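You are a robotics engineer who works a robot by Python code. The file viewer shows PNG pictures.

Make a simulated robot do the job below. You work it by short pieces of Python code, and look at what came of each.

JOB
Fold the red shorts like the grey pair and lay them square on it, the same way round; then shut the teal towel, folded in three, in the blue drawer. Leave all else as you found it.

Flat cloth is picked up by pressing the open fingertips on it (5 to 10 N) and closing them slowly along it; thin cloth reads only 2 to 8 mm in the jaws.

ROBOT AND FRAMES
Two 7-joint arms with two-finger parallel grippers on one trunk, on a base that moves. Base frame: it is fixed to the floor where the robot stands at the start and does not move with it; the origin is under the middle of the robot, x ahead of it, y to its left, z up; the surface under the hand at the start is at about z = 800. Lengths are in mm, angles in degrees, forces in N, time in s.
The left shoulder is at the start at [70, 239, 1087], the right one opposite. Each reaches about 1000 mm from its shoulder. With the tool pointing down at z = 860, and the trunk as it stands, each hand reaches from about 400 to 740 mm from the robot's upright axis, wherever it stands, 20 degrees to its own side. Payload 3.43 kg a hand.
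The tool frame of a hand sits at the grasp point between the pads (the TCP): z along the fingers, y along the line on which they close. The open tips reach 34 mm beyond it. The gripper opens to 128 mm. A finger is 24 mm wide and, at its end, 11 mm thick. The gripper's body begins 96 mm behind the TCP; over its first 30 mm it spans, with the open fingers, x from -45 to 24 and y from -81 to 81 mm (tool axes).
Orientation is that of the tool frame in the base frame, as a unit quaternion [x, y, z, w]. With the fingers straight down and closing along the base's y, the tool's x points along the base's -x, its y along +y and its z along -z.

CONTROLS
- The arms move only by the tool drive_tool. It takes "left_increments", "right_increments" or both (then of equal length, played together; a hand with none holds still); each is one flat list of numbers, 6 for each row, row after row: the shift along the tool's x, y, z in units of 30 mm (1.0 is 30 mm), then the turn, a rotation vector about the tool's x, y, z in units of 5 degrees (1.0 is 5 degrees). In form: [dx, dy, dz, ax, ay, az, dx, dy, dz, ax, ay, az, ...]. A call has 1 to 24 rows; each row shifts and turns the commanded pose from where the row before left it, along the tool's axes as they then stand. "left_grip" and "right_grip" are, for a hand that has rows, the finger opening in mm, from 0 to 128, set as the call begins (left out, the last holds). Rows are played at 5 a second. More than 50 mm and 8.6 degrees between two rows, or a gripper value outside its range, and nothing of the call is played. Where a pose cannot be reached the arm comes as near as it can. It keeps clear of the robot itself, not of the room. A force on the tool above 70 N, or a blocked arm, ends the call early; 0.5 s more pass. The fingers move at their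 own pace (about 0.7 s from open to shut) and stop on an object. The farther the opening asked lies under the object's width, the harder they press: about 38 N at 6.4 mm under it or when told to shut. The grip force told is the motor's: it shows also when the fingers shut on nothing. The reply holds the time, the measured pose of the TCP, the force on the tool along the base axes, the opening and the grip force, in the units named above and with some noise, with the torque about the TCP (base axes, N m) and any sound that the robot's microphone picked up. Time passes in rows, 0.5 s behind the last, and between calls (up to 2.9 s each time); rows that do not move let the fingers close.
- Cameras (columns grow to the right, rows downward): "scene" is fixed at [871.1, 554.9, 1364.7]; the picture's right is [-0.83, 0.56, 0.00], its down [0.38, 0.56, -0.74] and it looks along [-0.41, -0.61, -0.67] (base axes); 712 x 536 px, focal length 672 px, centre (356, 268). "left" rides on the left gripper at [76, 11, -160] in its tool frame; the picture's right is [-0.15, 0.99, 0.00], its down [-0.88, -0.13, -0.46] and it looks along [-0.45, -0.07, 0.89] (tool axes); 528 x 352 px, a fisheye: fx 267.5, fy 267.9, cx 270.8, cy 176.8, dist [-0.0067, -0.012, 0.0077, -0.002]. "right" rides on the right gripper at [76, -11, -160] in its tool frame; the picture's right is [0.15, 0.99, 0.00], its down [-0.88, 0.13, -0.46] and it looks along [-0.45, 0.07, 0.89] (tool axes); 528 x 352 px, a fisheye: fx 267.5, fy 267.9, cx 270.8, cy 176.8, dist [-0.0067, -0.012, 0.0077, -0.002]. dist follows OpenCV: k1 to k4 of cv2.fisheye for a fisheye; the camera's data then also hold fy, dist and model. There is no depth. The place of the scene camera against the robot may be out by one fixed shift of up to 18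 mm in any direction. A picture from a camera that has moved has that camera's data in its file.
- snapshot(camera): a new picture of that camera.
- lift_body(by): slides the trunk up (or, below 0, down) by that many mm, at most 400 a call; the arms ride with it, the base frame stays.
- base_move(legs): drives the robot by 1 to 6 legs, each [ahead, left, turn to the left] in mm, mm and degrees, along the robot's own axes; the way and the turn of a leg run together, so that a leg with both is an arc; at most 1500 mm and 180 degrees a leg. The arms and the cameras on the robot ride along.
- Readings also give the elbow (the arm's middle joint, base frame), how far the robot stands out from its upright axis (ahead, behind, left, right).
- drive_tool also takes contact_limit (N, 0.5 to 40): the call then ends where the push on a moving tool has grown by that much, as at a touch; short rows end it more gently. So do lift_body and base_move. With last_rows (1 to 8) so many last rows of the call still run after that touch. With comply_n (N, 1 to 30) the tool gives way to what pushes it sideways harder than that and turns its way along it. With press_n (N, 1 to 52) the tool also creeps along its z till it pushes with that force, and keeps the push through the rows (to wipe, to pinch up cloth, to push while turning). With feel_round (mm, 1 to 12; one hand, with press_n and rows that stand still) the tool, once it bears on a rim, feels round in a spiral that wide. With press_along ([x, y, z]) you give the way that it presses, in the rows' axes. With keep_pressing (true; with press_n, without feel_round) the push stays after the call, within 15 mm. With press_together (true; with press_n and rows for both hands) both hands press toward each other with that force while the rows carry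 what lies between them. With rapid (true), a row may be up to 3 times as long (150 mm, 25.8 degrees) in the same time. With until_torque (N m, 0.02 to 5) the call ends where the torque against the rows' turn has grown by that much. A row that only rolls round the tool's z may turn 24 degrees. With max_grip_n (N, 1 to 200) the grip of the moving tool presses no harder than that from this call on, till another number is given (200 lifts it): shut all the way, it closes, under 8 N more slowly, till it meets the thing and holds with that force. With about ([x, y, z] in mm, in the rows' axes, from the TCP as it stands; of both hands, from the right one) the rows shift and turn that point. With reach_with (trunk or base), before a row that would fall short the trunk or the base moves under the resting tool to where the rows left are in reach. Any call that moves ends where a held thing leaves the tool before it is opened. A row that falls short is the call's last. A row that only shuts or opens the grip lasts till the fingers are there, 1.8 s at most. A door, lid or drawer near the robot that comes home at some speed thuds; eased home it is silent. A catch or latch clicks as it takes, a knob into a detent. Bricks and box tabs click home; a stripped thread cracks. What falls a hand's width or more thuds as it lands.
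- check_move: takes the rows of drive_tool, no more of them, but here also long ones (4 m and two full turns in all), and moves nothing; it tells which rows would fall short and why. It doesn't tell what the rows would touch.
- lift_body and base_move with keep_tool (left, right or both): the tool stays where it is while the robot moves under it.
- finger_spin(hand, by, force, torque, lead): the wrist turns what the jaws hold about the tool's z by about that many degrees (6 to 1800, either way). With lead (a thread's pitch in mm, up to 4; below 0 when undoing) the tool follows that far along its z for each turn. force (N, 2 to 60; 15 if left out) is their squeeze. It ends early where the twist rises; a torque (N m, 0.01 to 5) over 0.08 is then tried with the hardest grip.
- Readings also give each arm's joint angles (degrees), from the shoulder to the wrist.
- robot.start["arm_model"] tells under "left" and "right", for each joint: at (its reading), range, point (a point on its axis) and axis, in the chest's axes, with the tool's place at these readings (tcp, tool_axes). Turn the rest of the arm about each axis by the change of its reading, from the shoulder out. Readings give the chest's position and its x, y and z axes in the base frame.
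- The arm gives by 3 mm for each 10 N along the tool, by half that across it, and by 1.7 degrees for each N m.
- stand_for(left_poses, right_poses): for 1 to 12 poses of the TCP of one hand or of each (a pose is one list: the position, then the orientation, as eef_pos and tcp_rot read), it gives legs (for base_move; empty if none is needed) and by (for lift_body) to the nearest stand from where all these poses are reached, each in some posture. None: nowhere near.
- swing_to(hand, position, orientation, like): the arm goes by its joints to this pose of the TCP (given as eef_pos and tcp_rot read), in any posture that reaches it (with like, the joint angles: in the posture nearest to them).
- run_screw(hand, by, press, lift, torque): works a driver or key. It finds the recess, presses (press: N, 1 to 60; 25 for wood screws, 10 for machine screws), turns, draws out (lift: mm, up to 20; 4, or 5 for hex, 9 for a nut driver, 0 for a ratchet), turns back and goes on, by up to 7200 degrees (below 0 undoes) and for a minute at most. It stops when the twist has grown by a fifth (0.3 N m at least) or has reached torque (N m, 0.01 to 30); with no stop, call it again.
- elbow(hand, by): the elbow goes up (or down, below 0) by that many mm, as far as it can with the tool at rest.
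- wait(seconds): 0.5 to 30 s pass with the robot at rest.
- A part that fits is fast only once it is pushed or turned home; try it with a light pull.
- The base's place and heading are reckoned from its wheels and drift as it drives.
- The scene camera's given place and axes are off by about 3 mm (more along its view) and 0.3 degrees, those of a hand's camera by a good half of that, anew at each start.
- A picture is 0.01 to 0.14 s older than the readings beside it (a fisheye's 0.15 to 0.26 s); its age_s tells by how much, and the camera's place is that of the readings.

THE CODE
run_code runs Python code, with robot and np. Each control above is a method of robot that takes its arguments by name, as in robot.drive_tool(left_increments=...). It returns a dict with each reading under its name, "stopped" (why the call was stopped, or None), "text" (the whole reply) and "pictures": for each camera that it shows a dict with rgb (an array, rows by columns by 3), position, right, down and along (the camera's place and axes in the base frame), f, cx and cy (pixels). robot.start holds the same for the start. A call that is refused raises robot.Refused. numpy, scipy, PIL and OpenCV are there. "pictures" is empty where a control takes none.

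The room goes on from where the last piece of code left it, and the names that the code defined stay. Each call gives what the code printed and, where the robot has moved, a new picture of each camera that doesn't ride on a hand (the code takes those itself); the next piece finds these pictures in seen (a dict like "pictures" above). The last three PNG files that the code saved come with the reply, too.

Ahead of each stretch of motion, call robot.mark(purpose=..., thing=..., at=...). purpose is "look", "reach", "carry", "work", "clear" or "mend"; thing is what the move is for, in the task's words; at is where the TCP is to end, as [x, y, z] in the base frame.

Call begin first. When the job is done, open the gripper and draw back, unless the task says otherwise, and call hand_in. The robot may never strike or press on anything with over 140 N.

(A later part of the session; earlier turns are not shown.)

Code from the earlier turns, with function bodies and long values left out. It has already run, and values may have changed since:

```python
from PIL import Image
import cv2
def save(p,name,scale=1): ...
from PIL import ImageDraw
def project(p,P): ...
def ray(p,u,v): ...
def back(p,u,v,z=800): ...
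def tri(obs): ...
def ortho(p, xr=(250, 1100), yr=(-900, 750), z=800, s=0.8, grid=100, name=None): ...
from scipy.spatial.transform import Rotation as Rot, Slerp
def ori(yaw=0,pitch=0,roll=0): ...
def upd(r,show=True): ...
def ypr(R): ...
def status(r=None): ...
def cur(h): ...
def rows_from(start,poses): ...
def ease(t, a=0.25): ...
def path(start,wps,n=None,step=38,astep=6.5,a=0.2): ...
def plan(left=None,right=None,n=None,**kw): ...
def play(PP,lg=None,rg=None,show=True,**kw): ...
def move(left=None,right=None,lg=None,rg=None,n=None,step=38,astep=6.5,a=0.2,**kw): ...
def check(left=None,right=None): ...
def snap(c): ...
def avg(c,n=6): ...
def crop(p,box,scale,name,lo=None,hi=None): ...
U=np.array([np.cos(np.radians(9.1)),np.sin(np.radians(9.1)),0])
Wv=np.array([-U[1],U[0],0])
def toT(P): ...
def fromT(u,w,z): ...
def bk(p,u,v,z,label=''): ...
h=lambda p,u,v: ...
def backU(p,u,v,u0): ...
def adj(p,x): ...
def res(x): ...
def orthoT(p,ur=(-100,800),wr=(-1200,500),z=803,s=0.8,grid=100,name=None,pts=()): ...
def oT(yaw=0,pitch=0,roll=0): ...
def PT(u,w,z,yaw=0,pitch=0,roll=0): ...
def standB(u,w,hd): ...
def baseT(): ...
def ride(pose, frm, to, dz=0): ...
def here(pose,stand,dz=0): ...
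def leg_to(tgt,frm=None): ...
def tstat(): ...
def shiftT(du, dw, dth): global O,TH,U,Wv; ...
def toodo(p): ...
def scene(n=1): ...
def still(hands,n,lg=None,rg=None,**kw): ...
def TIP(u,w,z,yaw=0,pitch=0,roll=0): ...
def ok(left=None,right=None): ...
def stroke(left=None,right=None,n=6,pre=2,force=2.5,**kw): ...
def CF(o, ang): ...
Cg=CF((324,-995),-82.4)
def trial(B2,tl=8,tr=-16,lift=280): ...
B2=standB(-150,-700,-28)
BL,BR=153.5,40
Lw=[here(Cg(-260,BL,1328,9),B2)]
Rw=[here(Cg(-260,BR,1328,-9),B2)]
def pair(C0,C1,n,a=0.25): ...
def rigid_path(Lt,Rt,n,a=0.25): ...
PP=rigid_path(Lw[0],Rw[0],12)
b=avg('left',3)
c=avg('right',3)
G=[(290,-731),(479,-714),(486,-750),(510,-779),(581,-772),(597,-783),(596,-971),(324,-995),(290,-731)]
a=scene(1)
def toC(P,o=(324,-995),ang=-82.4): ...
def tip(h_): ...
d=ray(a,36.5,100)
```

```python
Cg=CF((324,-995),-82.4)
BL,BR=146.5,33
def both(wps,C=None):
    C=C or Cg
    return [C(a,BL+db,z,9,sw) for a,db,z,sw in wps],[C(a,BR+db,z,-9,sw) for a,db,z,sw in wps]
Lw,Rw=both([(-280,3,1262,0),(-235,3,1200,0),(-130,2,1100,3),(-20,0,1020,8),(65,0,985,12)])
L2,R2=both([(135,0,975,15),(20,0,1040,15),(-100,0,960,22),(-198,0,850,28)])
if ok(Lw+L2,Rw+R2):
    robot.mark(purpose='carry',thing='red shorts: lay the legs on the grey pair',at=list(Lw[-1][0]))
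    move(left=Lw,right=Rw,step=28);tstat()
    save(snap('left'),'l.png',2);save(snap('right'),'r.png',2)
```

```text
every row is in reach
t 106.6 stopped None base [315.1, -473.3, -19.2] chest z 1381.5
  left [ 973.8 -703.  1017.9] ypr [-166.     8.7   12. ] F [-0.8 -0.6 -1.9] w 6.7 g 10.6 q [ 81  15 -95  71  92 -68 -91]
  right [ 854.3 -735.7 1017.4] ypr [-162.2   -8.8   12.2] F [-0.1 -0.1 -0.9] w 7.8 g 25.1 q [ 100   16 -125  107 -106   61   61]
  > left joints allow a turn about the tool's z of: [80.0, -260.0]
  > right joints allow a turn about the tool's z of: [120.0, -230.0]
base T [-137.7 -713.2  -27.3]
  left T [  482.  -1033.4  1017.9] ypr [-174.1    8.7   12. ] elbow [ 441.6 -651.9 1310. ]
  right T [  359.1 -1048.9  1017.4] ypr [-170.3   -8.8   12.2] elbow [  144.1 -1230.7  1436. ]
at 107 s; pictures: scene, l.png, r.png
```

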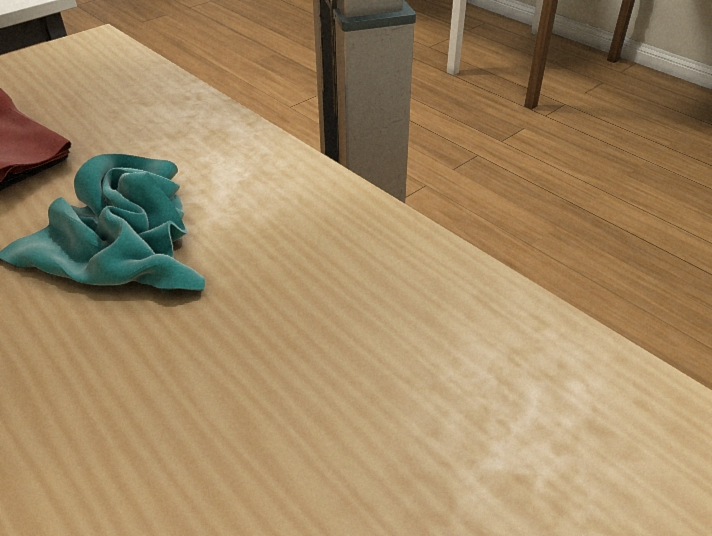

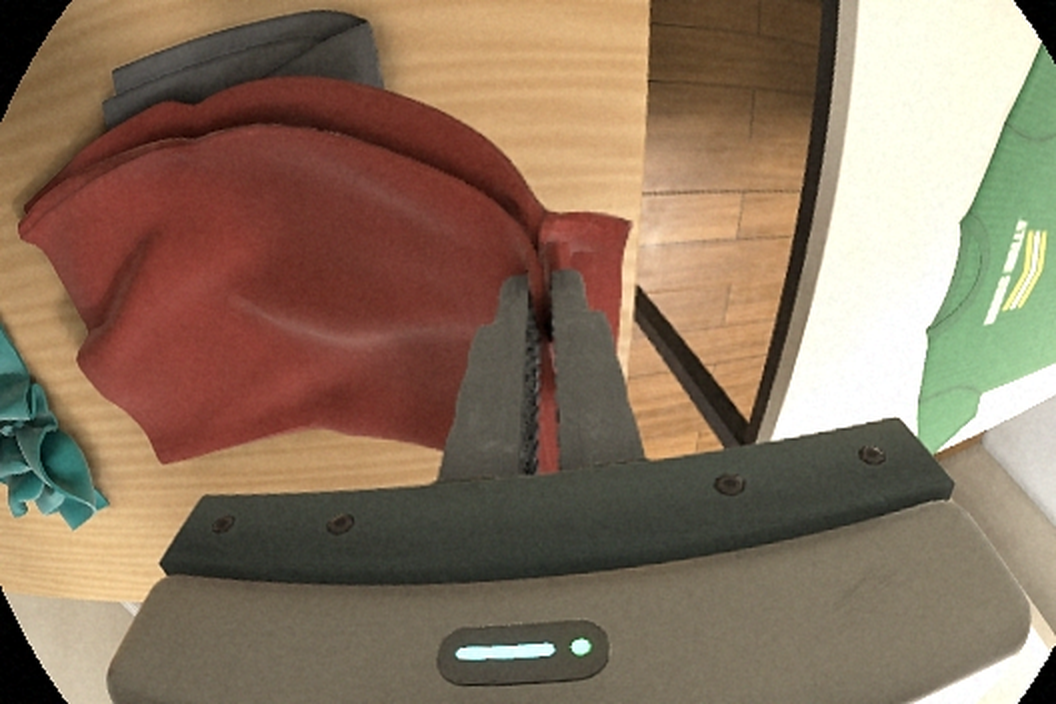

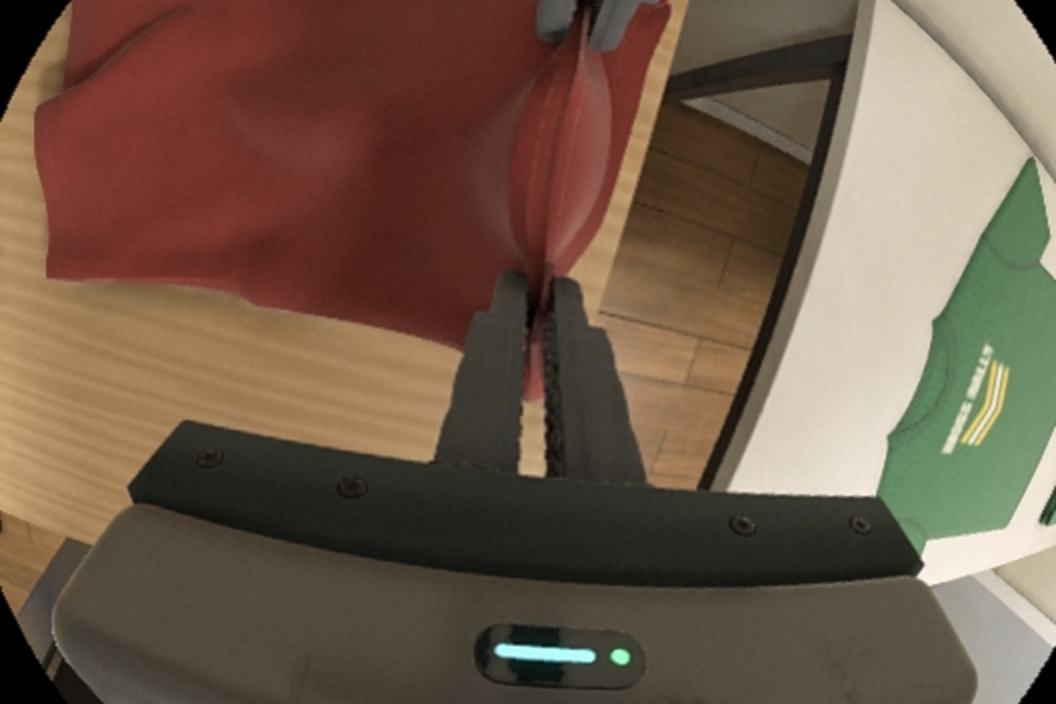

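```python
def orthoC(p,ar=(-400,200),br=(-100,400),z=818,s=2,name=None,pts=(),grid=50,o=(324,-995),ang=-82.4):
    # picture: right = +a, up = +b
    H=int((br[1]-br[0])*s);W=int((ar[1]-ar[0])*s)
    aa=ar[0]+(np.arange(W)+.5)/s;bb=br[1]-(np.arange(H)+.5)/s
    c_,s_=np.cos(np.radians(ang)),np.sin(np.radians(ang))
    A=c_*U+s_*Wv;B=-s_*U+c_*Wv
    P=fromT(o[0],o[1],z)+aa[None,:,None]*A+bb[:,None,None]*B
    uv=project(p,P).astype(np.float32)
    im=Image.fromarray(cv2.remap(p['rgb'],uv[...,0],uv[...,1],cv2.INTER_CUBIC));d=ImageDraw.Draw(im,'RGBA')
    for x in range(int(np.ceil(ar[0]/grid))*grid,int(ar[1])+1,grid):
        u=(x-ar[0])*s;d.line([(u,0),(u,H)],fill=(255,255,255,60));d.text((u+2,2),str(x),fill=(0,0,255,255))
    for y in range(int(np.ceil(br[0]/grid))*grid,int(br[1])+1,grid):
        v=(br[1]-y)*s;d.line([(0,v),(W,v)],fill=(255,255,255,60));d.text((2,v),str(y),fill=(0,0,255,255))
    for poly in pts: d.line([((q[0]-ar[0])*s,(br[1]-q[1])*s) for q in poly],fill=(255,255,0,255))
    if name: im.save(name)
    return im
GC=[toC(fromT(u,w,0))[:2] for u,w in G];print(np.array(GC))
a=scene(2);b=avg('left',3);c=avg('right',3)
orthoC(b,name='b.png',pts=[GC]);orthoC(c,name='c.png',pts=[GC]);crop(a,(0,60,110,210),6,'a.png')
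```

```text
[[-266.2    1.2]
 [-258.   190.8]
 [-221.4  193. ]
 [-189.5  212.9]
 [-187.1  284.2]
 [-174.   298.6]
 [  12.2  272.8]
 [   0.     0. ]
 [-266.2    1.2]]
at 107 s; pictures: b.png, c.png, a.png
```

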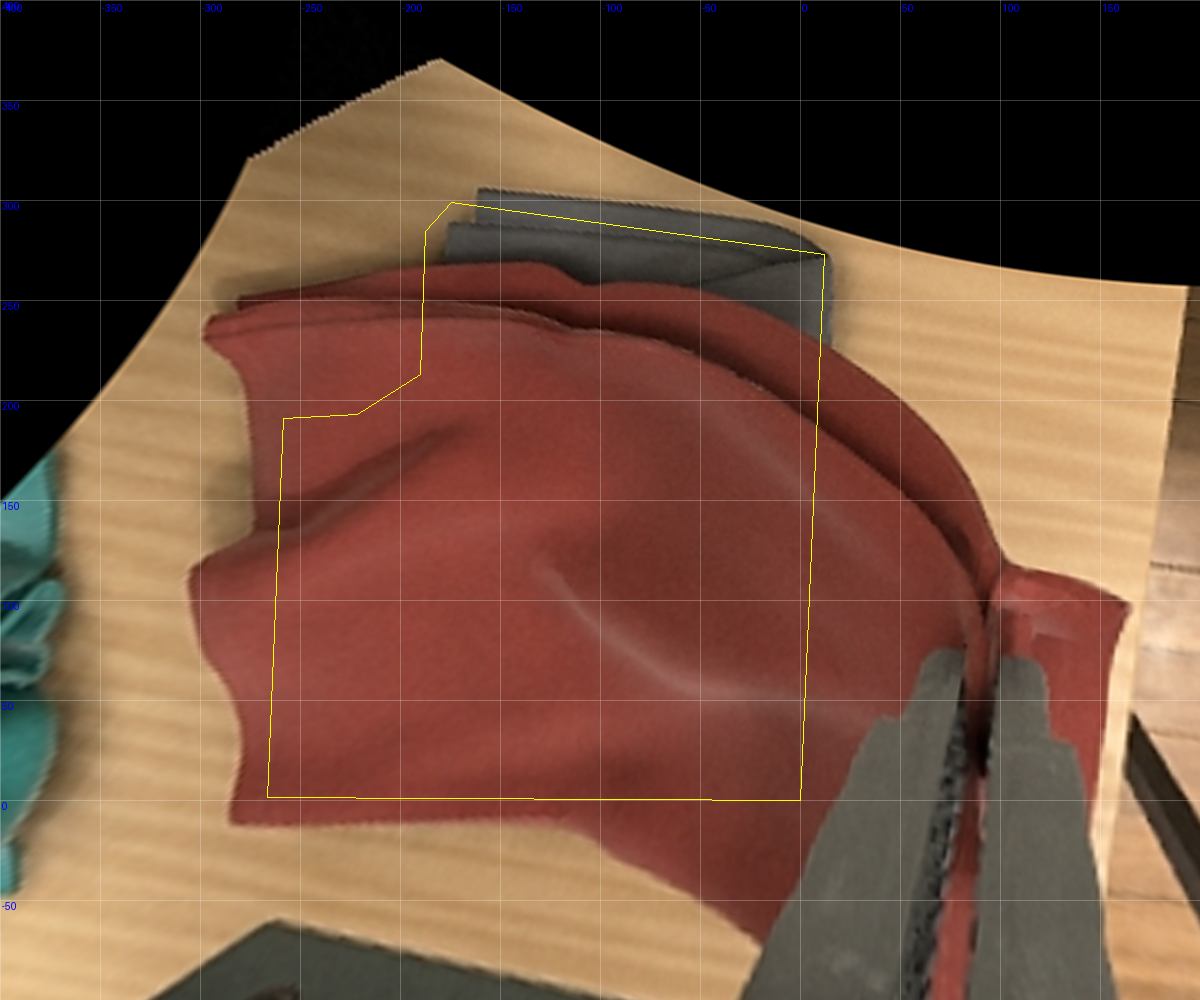

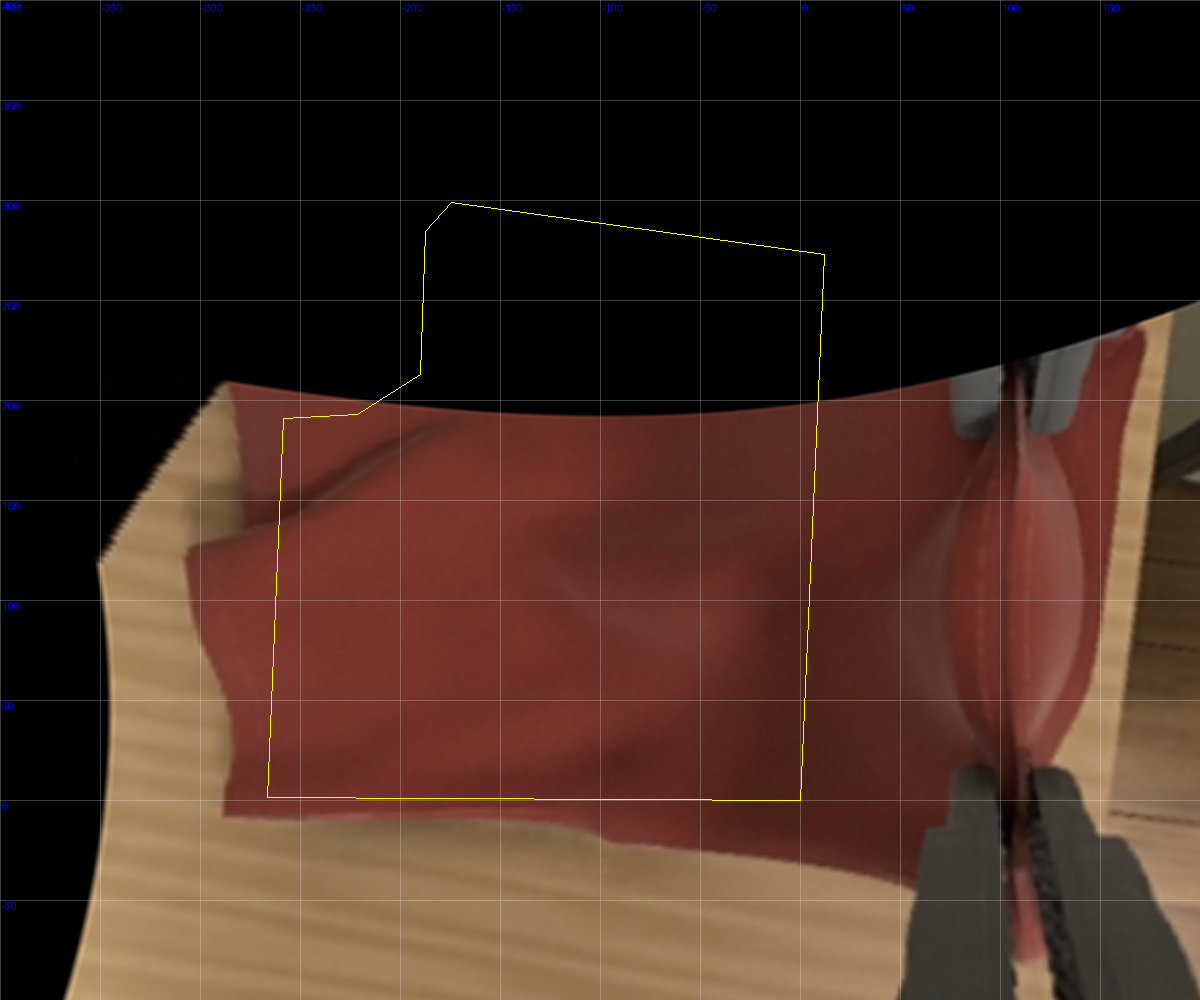

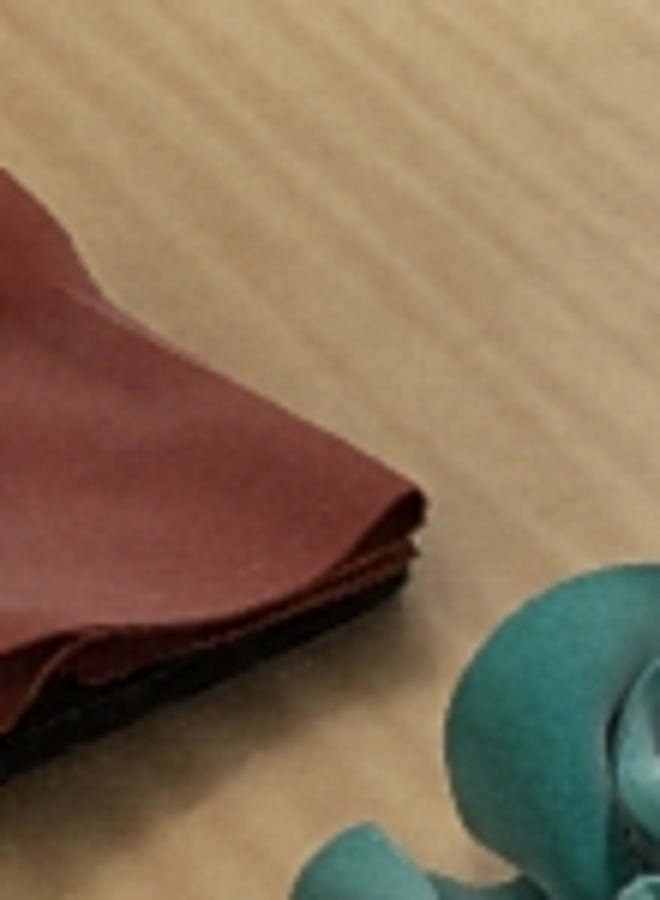

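```python
Lw,Rw=both([(95,40,965,14),(130,70,945,18)])
if ok(Lw,Rw):
    robot.mark(purpose='carry',thing='red shorts: draw the legs square on the grey pair',at=list(Lw[-1][0]))
    move(left=Lw,right=Rw,step=22);tstat()
    a=scene(2);b=avg('left',3);c=avg('right',3)
    orthoC(b,name='b.png',pts=[GC]);orthoC(c,name='c.png',pts=[GC]);crop(a,(0,60,110,210),6,'a.png')
```

```text
every row is in reach
t 108.5 stopped None base [315.1, -473.3, -19.2] chest z 1382.4
  left [1058.7 -742.3  976.7] ypr [-167.2    8.5   17.9] F [-1.3 -0.7 -2.2] w 6.7 g 10.8 q [  76    3  -90   38   98  -65 -117]
  right [ 938.2 -776.   977.7] ypr [-161.6   -8.6   18. ] F [ 0.3  0.  -1.1] w 7.8 g 24.7 q [  94   12 -126   87 -106   61   49]
  > left joints allow a turn about the tool's z of: [50.0, -290.0]
  > right joints allow a turn about the tool's z of: [130.0, -220.0]
base T [-137.7 -713.2  -27.3]
  left T [  560.6 -1084.3   976.7] ypr [-175.3    8.5   17.9] elbow [ 401.2 -730.  1276. ]
  right T [  436.5 -1100.7   977.7] ypr [-169.7   -8.6   18. ] elbow [  166.7 -1206.7  1393. ]
at 109 s; pictures: scene, b.png, c.png, a.png
```

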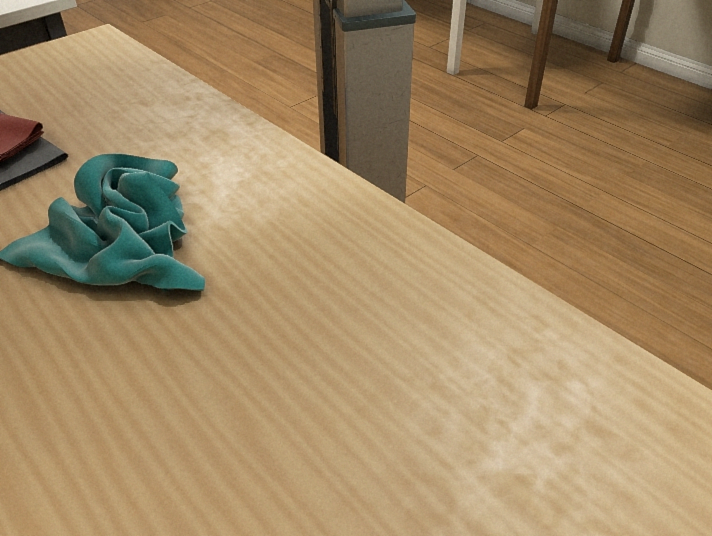

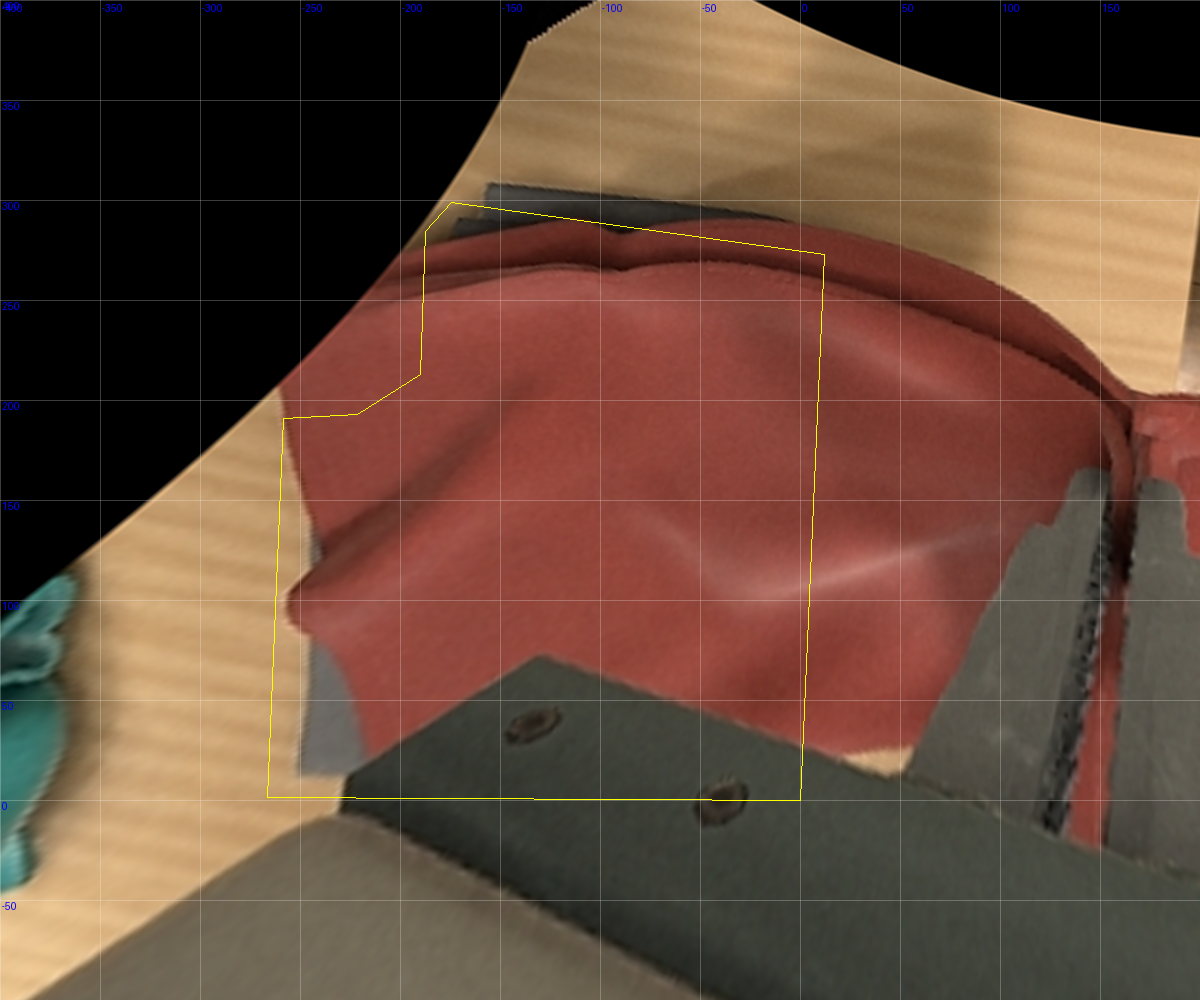

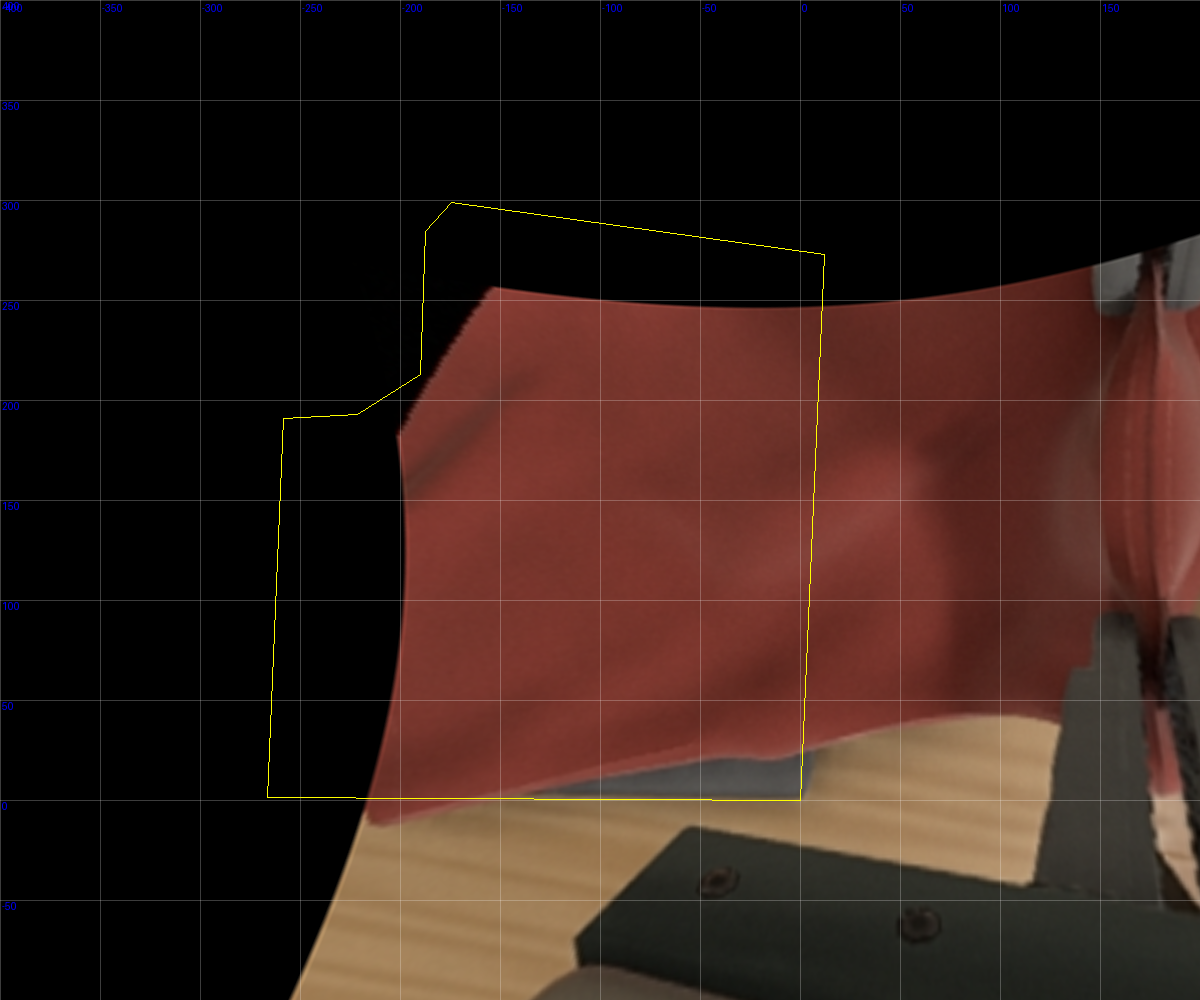

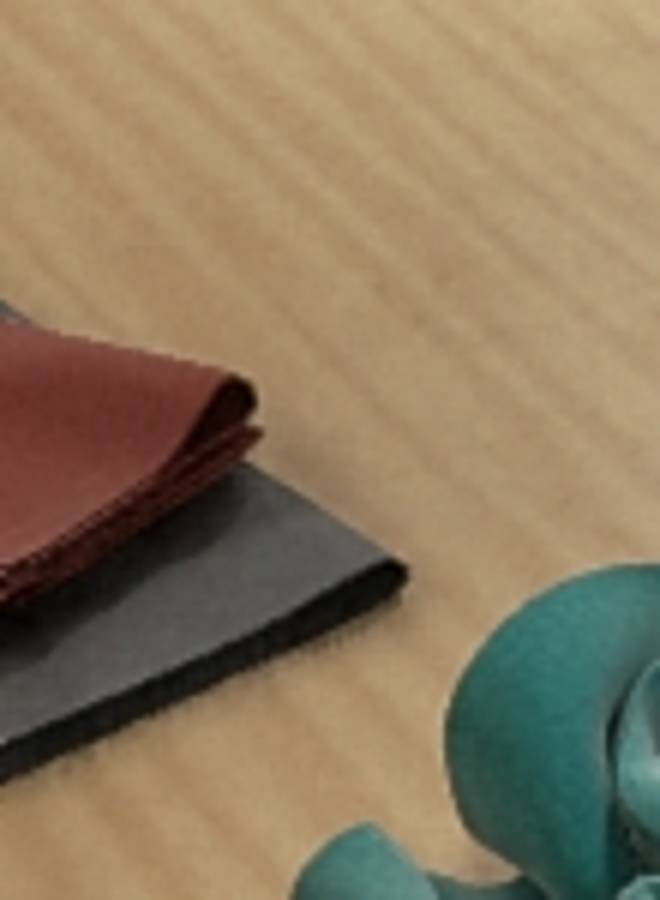

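```python
Lw,Rw=both([(152,0,945,18)])
if ok(Lw,Rw):
    robot.mark(purpose='carry',thing='red shorts: draw the legs square on the grey pair',at=list(Lw[-1][0]))
    move(left=Lw,right=Rw,step=20);tstat()
    a=scene(2);b=avg('left',3);c=avg('right',3)
    orthoC(b,z=813,name='b.png',pts=[GC]);orthoC(c,z=813,name='c.png',pts=[GC]);crop(a,(0,60,110,210),6,'a.png')
```

```text
every row is in reach
t 110.2 stopped None base [315.2, -473.3, -19.2] chest z 1383.6
  left [ 996.1 -782.9  977.4] ypr [-167.3    8.6   18.6] F [ 0.  -1.1 -1.7] w 6.7 g 10.6 q [  75    4  -92   52   93  -62 -102]
  right [ 877.4 -816.5  976.1] ypr [-161.5   -8.4   18.1] F [ 0.2  0.4 -1.1] w 7.8 g 24.7 q [  94   21 -125  100 -114   64   54]
  > left joints allow a turn about the tool's z of: [60.0, -280.0]
  > right joints allow a turn about the tool's z of: [170.0, -230.0]
base T [-137.6 -713.2  -27.3]
  left T [  492.9 -1115.6   977.4] ypr [-175.4    8.6   18.6] elbow [ 404.2 -723.3 1275. ]
  right T [  370.6 -1132.2   976.1] ypr [-169.6   -8.4   18.1] elbow [  121.6 -1261.   1391. ]
at 110 s; pictures: scene, b.png, c.png, a.png
```

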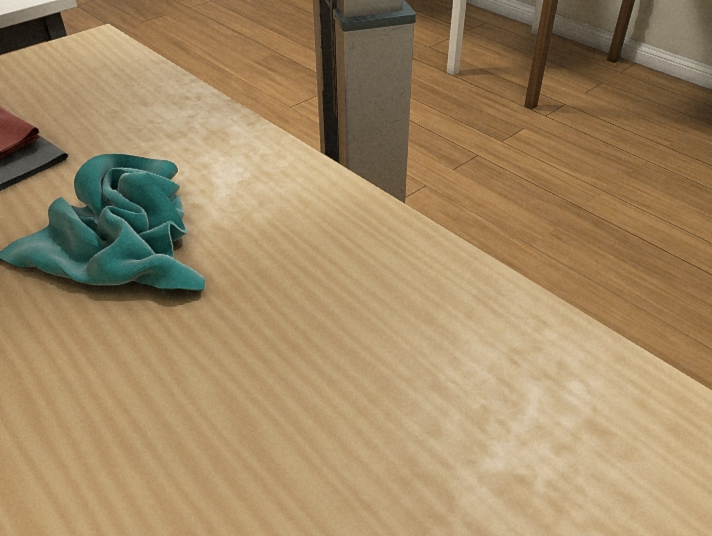

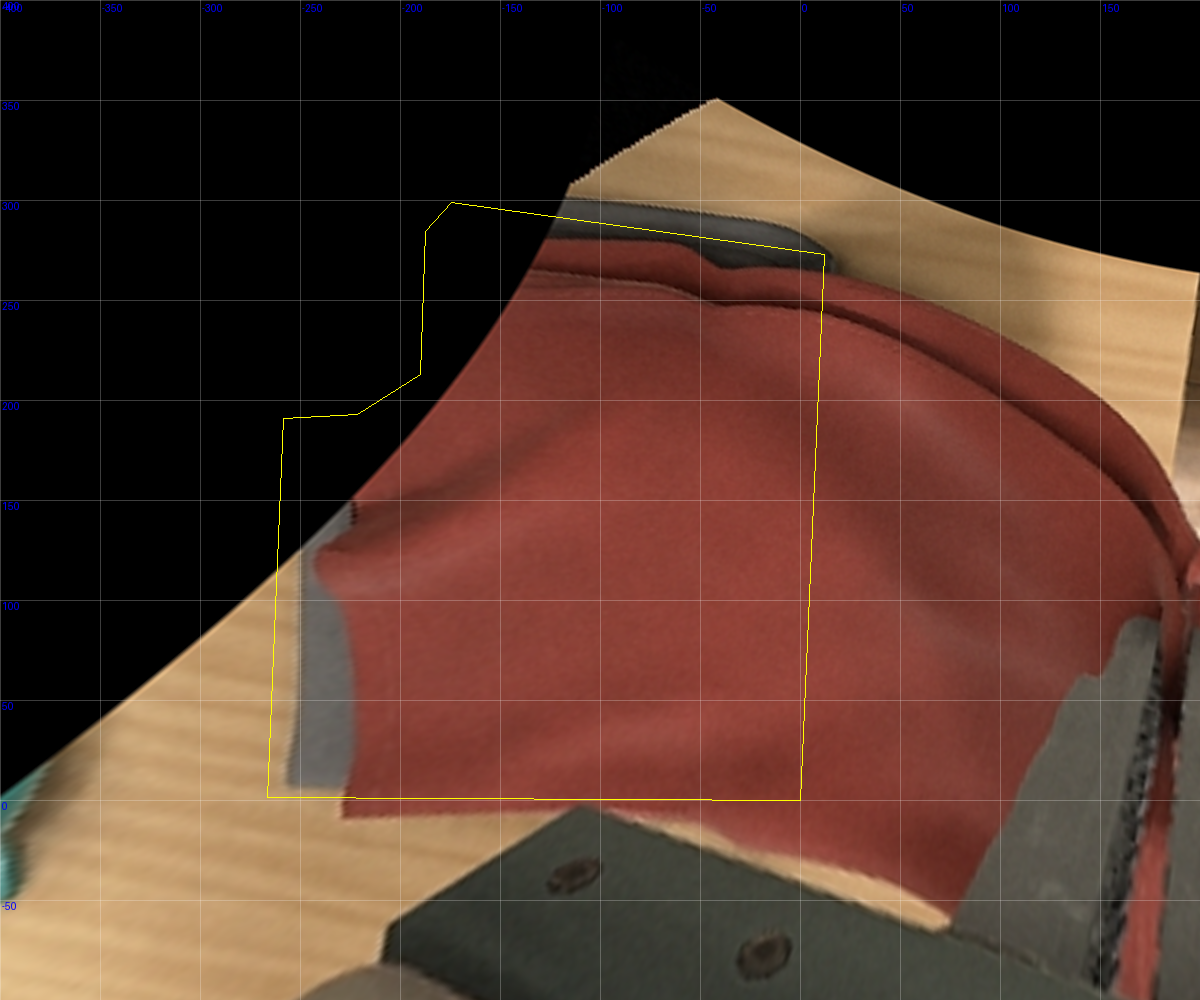

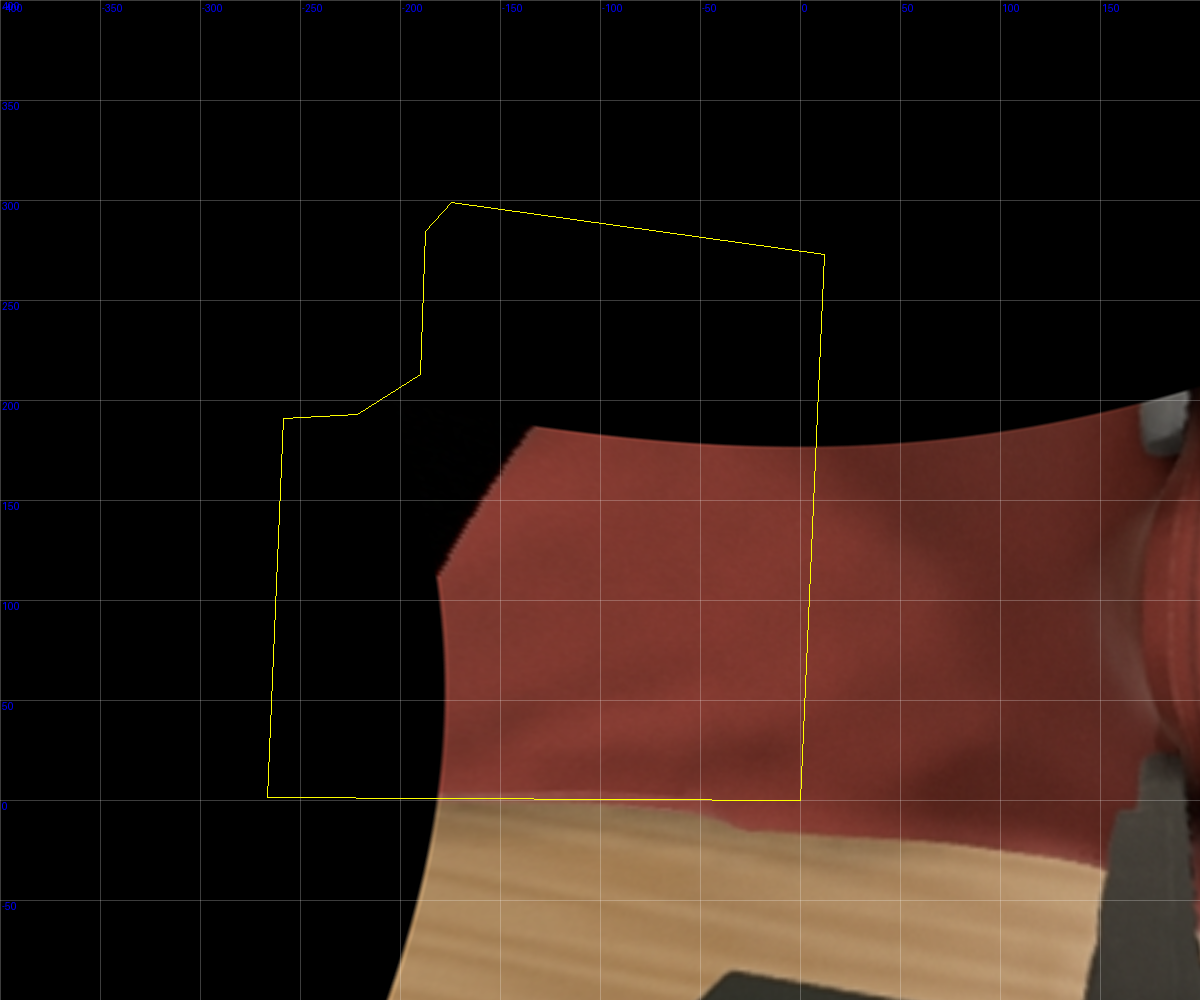

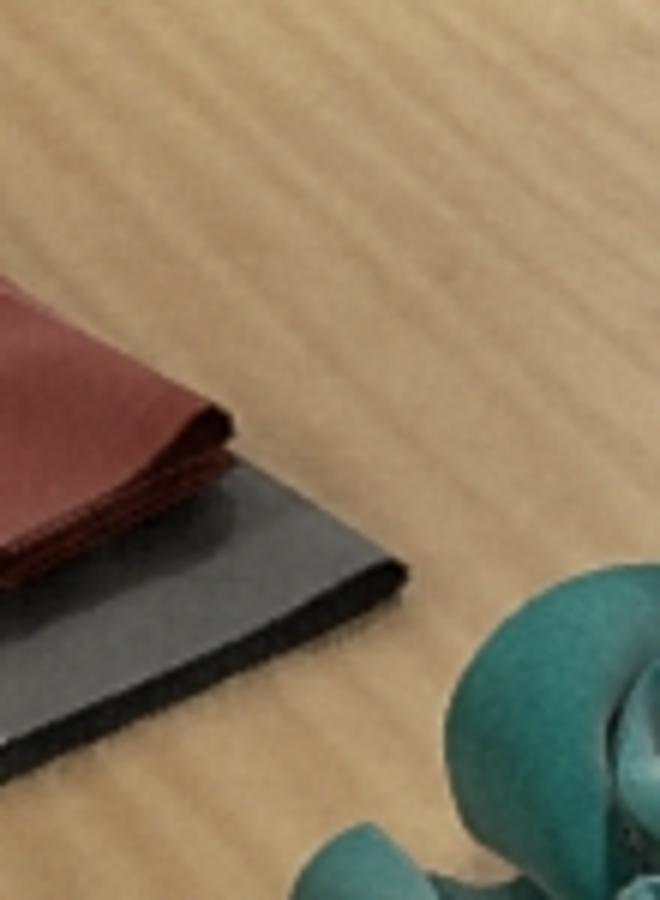

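```python
Lw,Rw=both([(167,5,946,18)])
L2,R2=both([(90,4,1003,16),(0,3,1020,16),(-85,2,975,20),(-150,1,912,25),(-192,1,858,28)])
if ok(Lw+L2,Rw+R2):
    robot.mark(purpose='work',thing='red shorts: fold the waist over the hems',at=list(L2[-1][0]))
    P1=plan(Lw,Rw,n=3)
    P2={'left':path(Lw[-1],L2,n=20,step=28),'right':path(Rw[-1],R2,n=20,step=28)}
    PP={k:P1[k]+[P1[k][-1]]+P2[k] for k in P1}
    play(PP);tstat()
    a=scene(2);b=avg('left',3);c=avg('right',3)
    orthoC(b,z=820,name='b.png',pts=[GC]);orthoC(c,z=820,name='c.png',pts=[GC]);save(b,'l.png',2)
```

```text
every row is in reach
t 116.2 stopped None base [315.1, -473.3, -19.2] chest z 1382.1
  left [ 901.8 -445.1  887.6] ypr [-168.4    7.9   28. ] F [-0.1 -2.6 -1.1] w 6.7 g 10.6 q [ 63  53 -98 103  78 -38 -98]
  right [ 783.6 -479.   886.9] ypr [-160.2   -8.1   28.2] F [-0.3 -0.3 -0.3] w 7.8 g 24.7 q [  70  -18 -118   86 -124   94   79]
  > left joints allow a turn about the tool's z of: [70.0, -280.0]
  > right joints allow a turn about the tool's z of: [120.0, -250.0]
base T [-137.7 -713.2  -27.3]
  left T [ 447.1 -767.9  887.6] ypr [-176.5    7.9   28. ] elbow [ 404.4 -359.7 1249. ]
  right T [ 325.3 -784.8  886.9] ypr [-168.3   -8.1   28.2] elbow [ 216.1 -987.5 1229. ]
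at 116 s; pictures: scene, b.png, c.png, l.png
```

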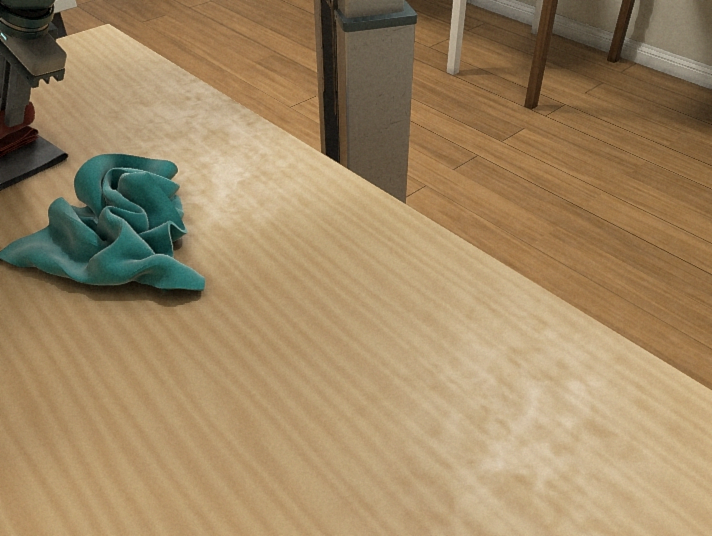

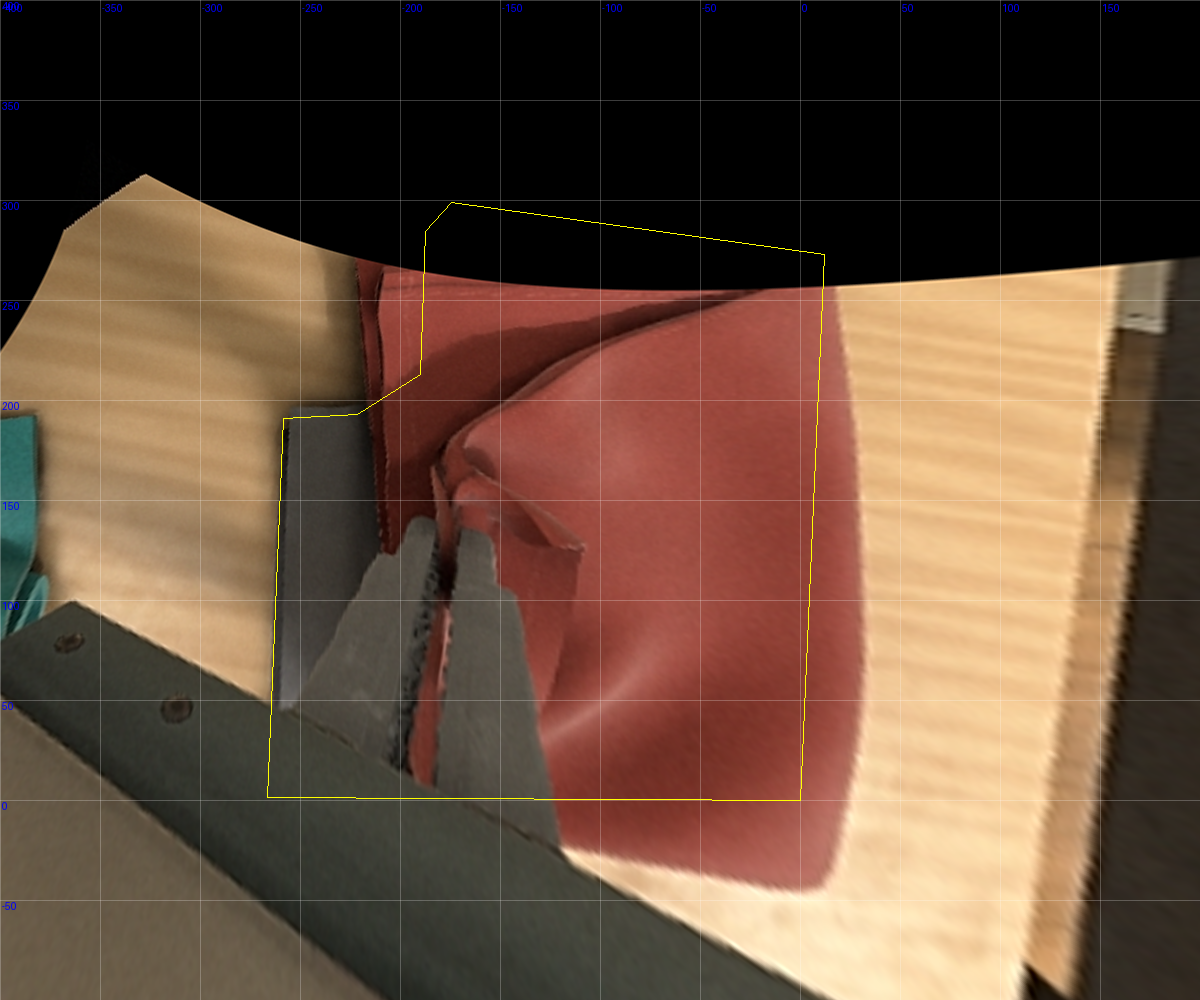

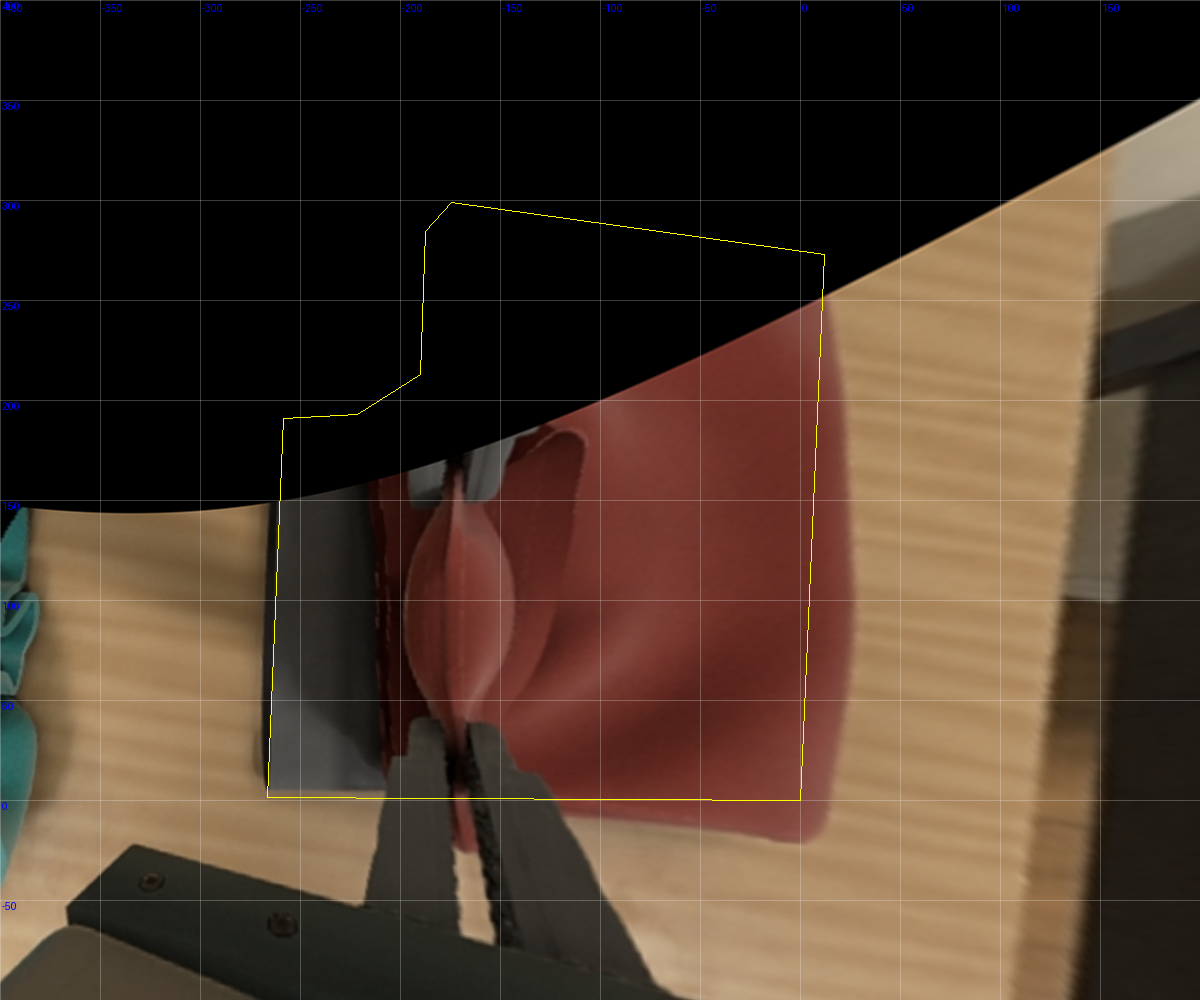

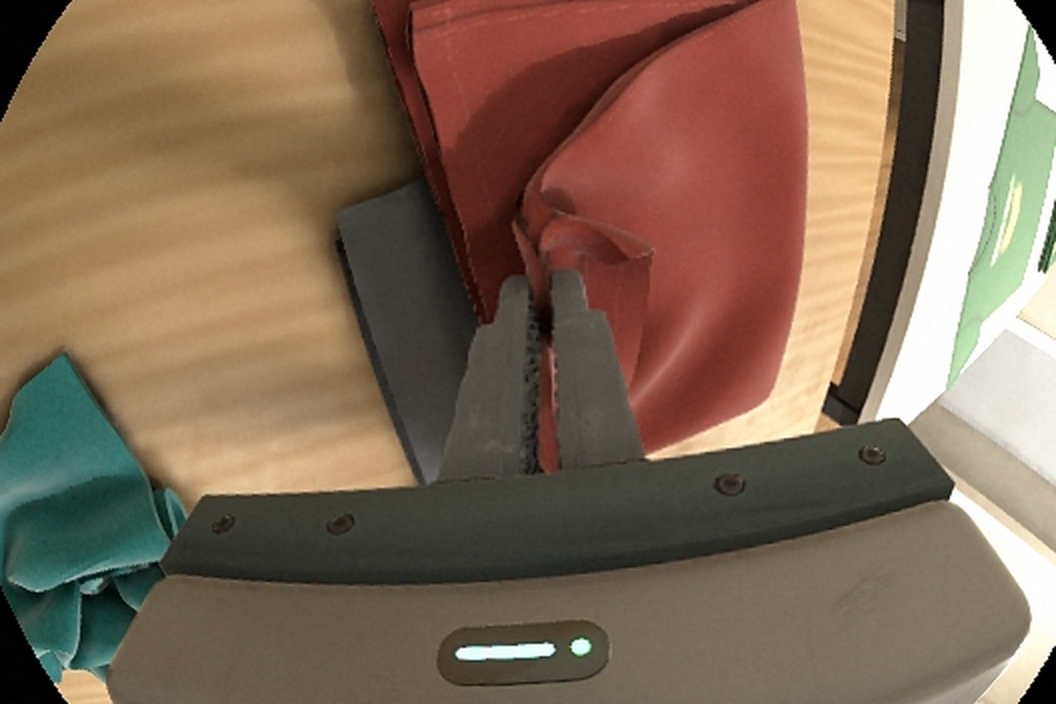

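```python
Lw,Rw=both([(-196,1,856,20),(-186,1,872,4)])
if ok(Lw,Rw):
    robot.mark(purpose='work',thing='red shorts: let go and turn the waistband out flat',at=list(Lw[-1][0]))
    move(left=Lw,right=Rw,lg=110,rg=110,n=8);tstat()
    a=scene(2);b=avg('left',3);c=avg('right',3)
    save(b,'l.png',2);save(c,'r.png',2);crop(a,(0,60,110,210),6,'a.png')
```

```text
every row is in reach
t 118.3 stopped None base [315.1, -473.3, -19.2] chest z 1382.1
  left [ 907.9 -464.1  904.8] ypr [-164.7    9.     4.6] F [-0.8 -0.8 -1. ] w 109.8 g 0.1 q [  72   41 -102   98   82  -64  -88]
  right [ 788.7 -497.8  905.8] ypr [-163.5   -9.     4.2] F [-0.6  0.1 -0.6] w 109.4 g 0.1 q [  71   -2 -108   98 -122   77   73]
  > left joints allow a turn about the tool's z of: [80.0, -260.0]
  > right joints allow a turn about the tool's z of: [140.0, -260.0]
base T [-137.7 -713.2  -27.3]
  left T [ 450.5 -787.6  904.8] ypr [-172.8    9.     4.6] elbow [ 441.5 -453.9 1270. ]
  right T [ 327.7 -804.2  905.8] ypr [-171.6   -9.     4.2] elbow [  191.4 -1104.1  1233. ]
at 118 s; pictures: scene, l.png, r.png, a.png
```

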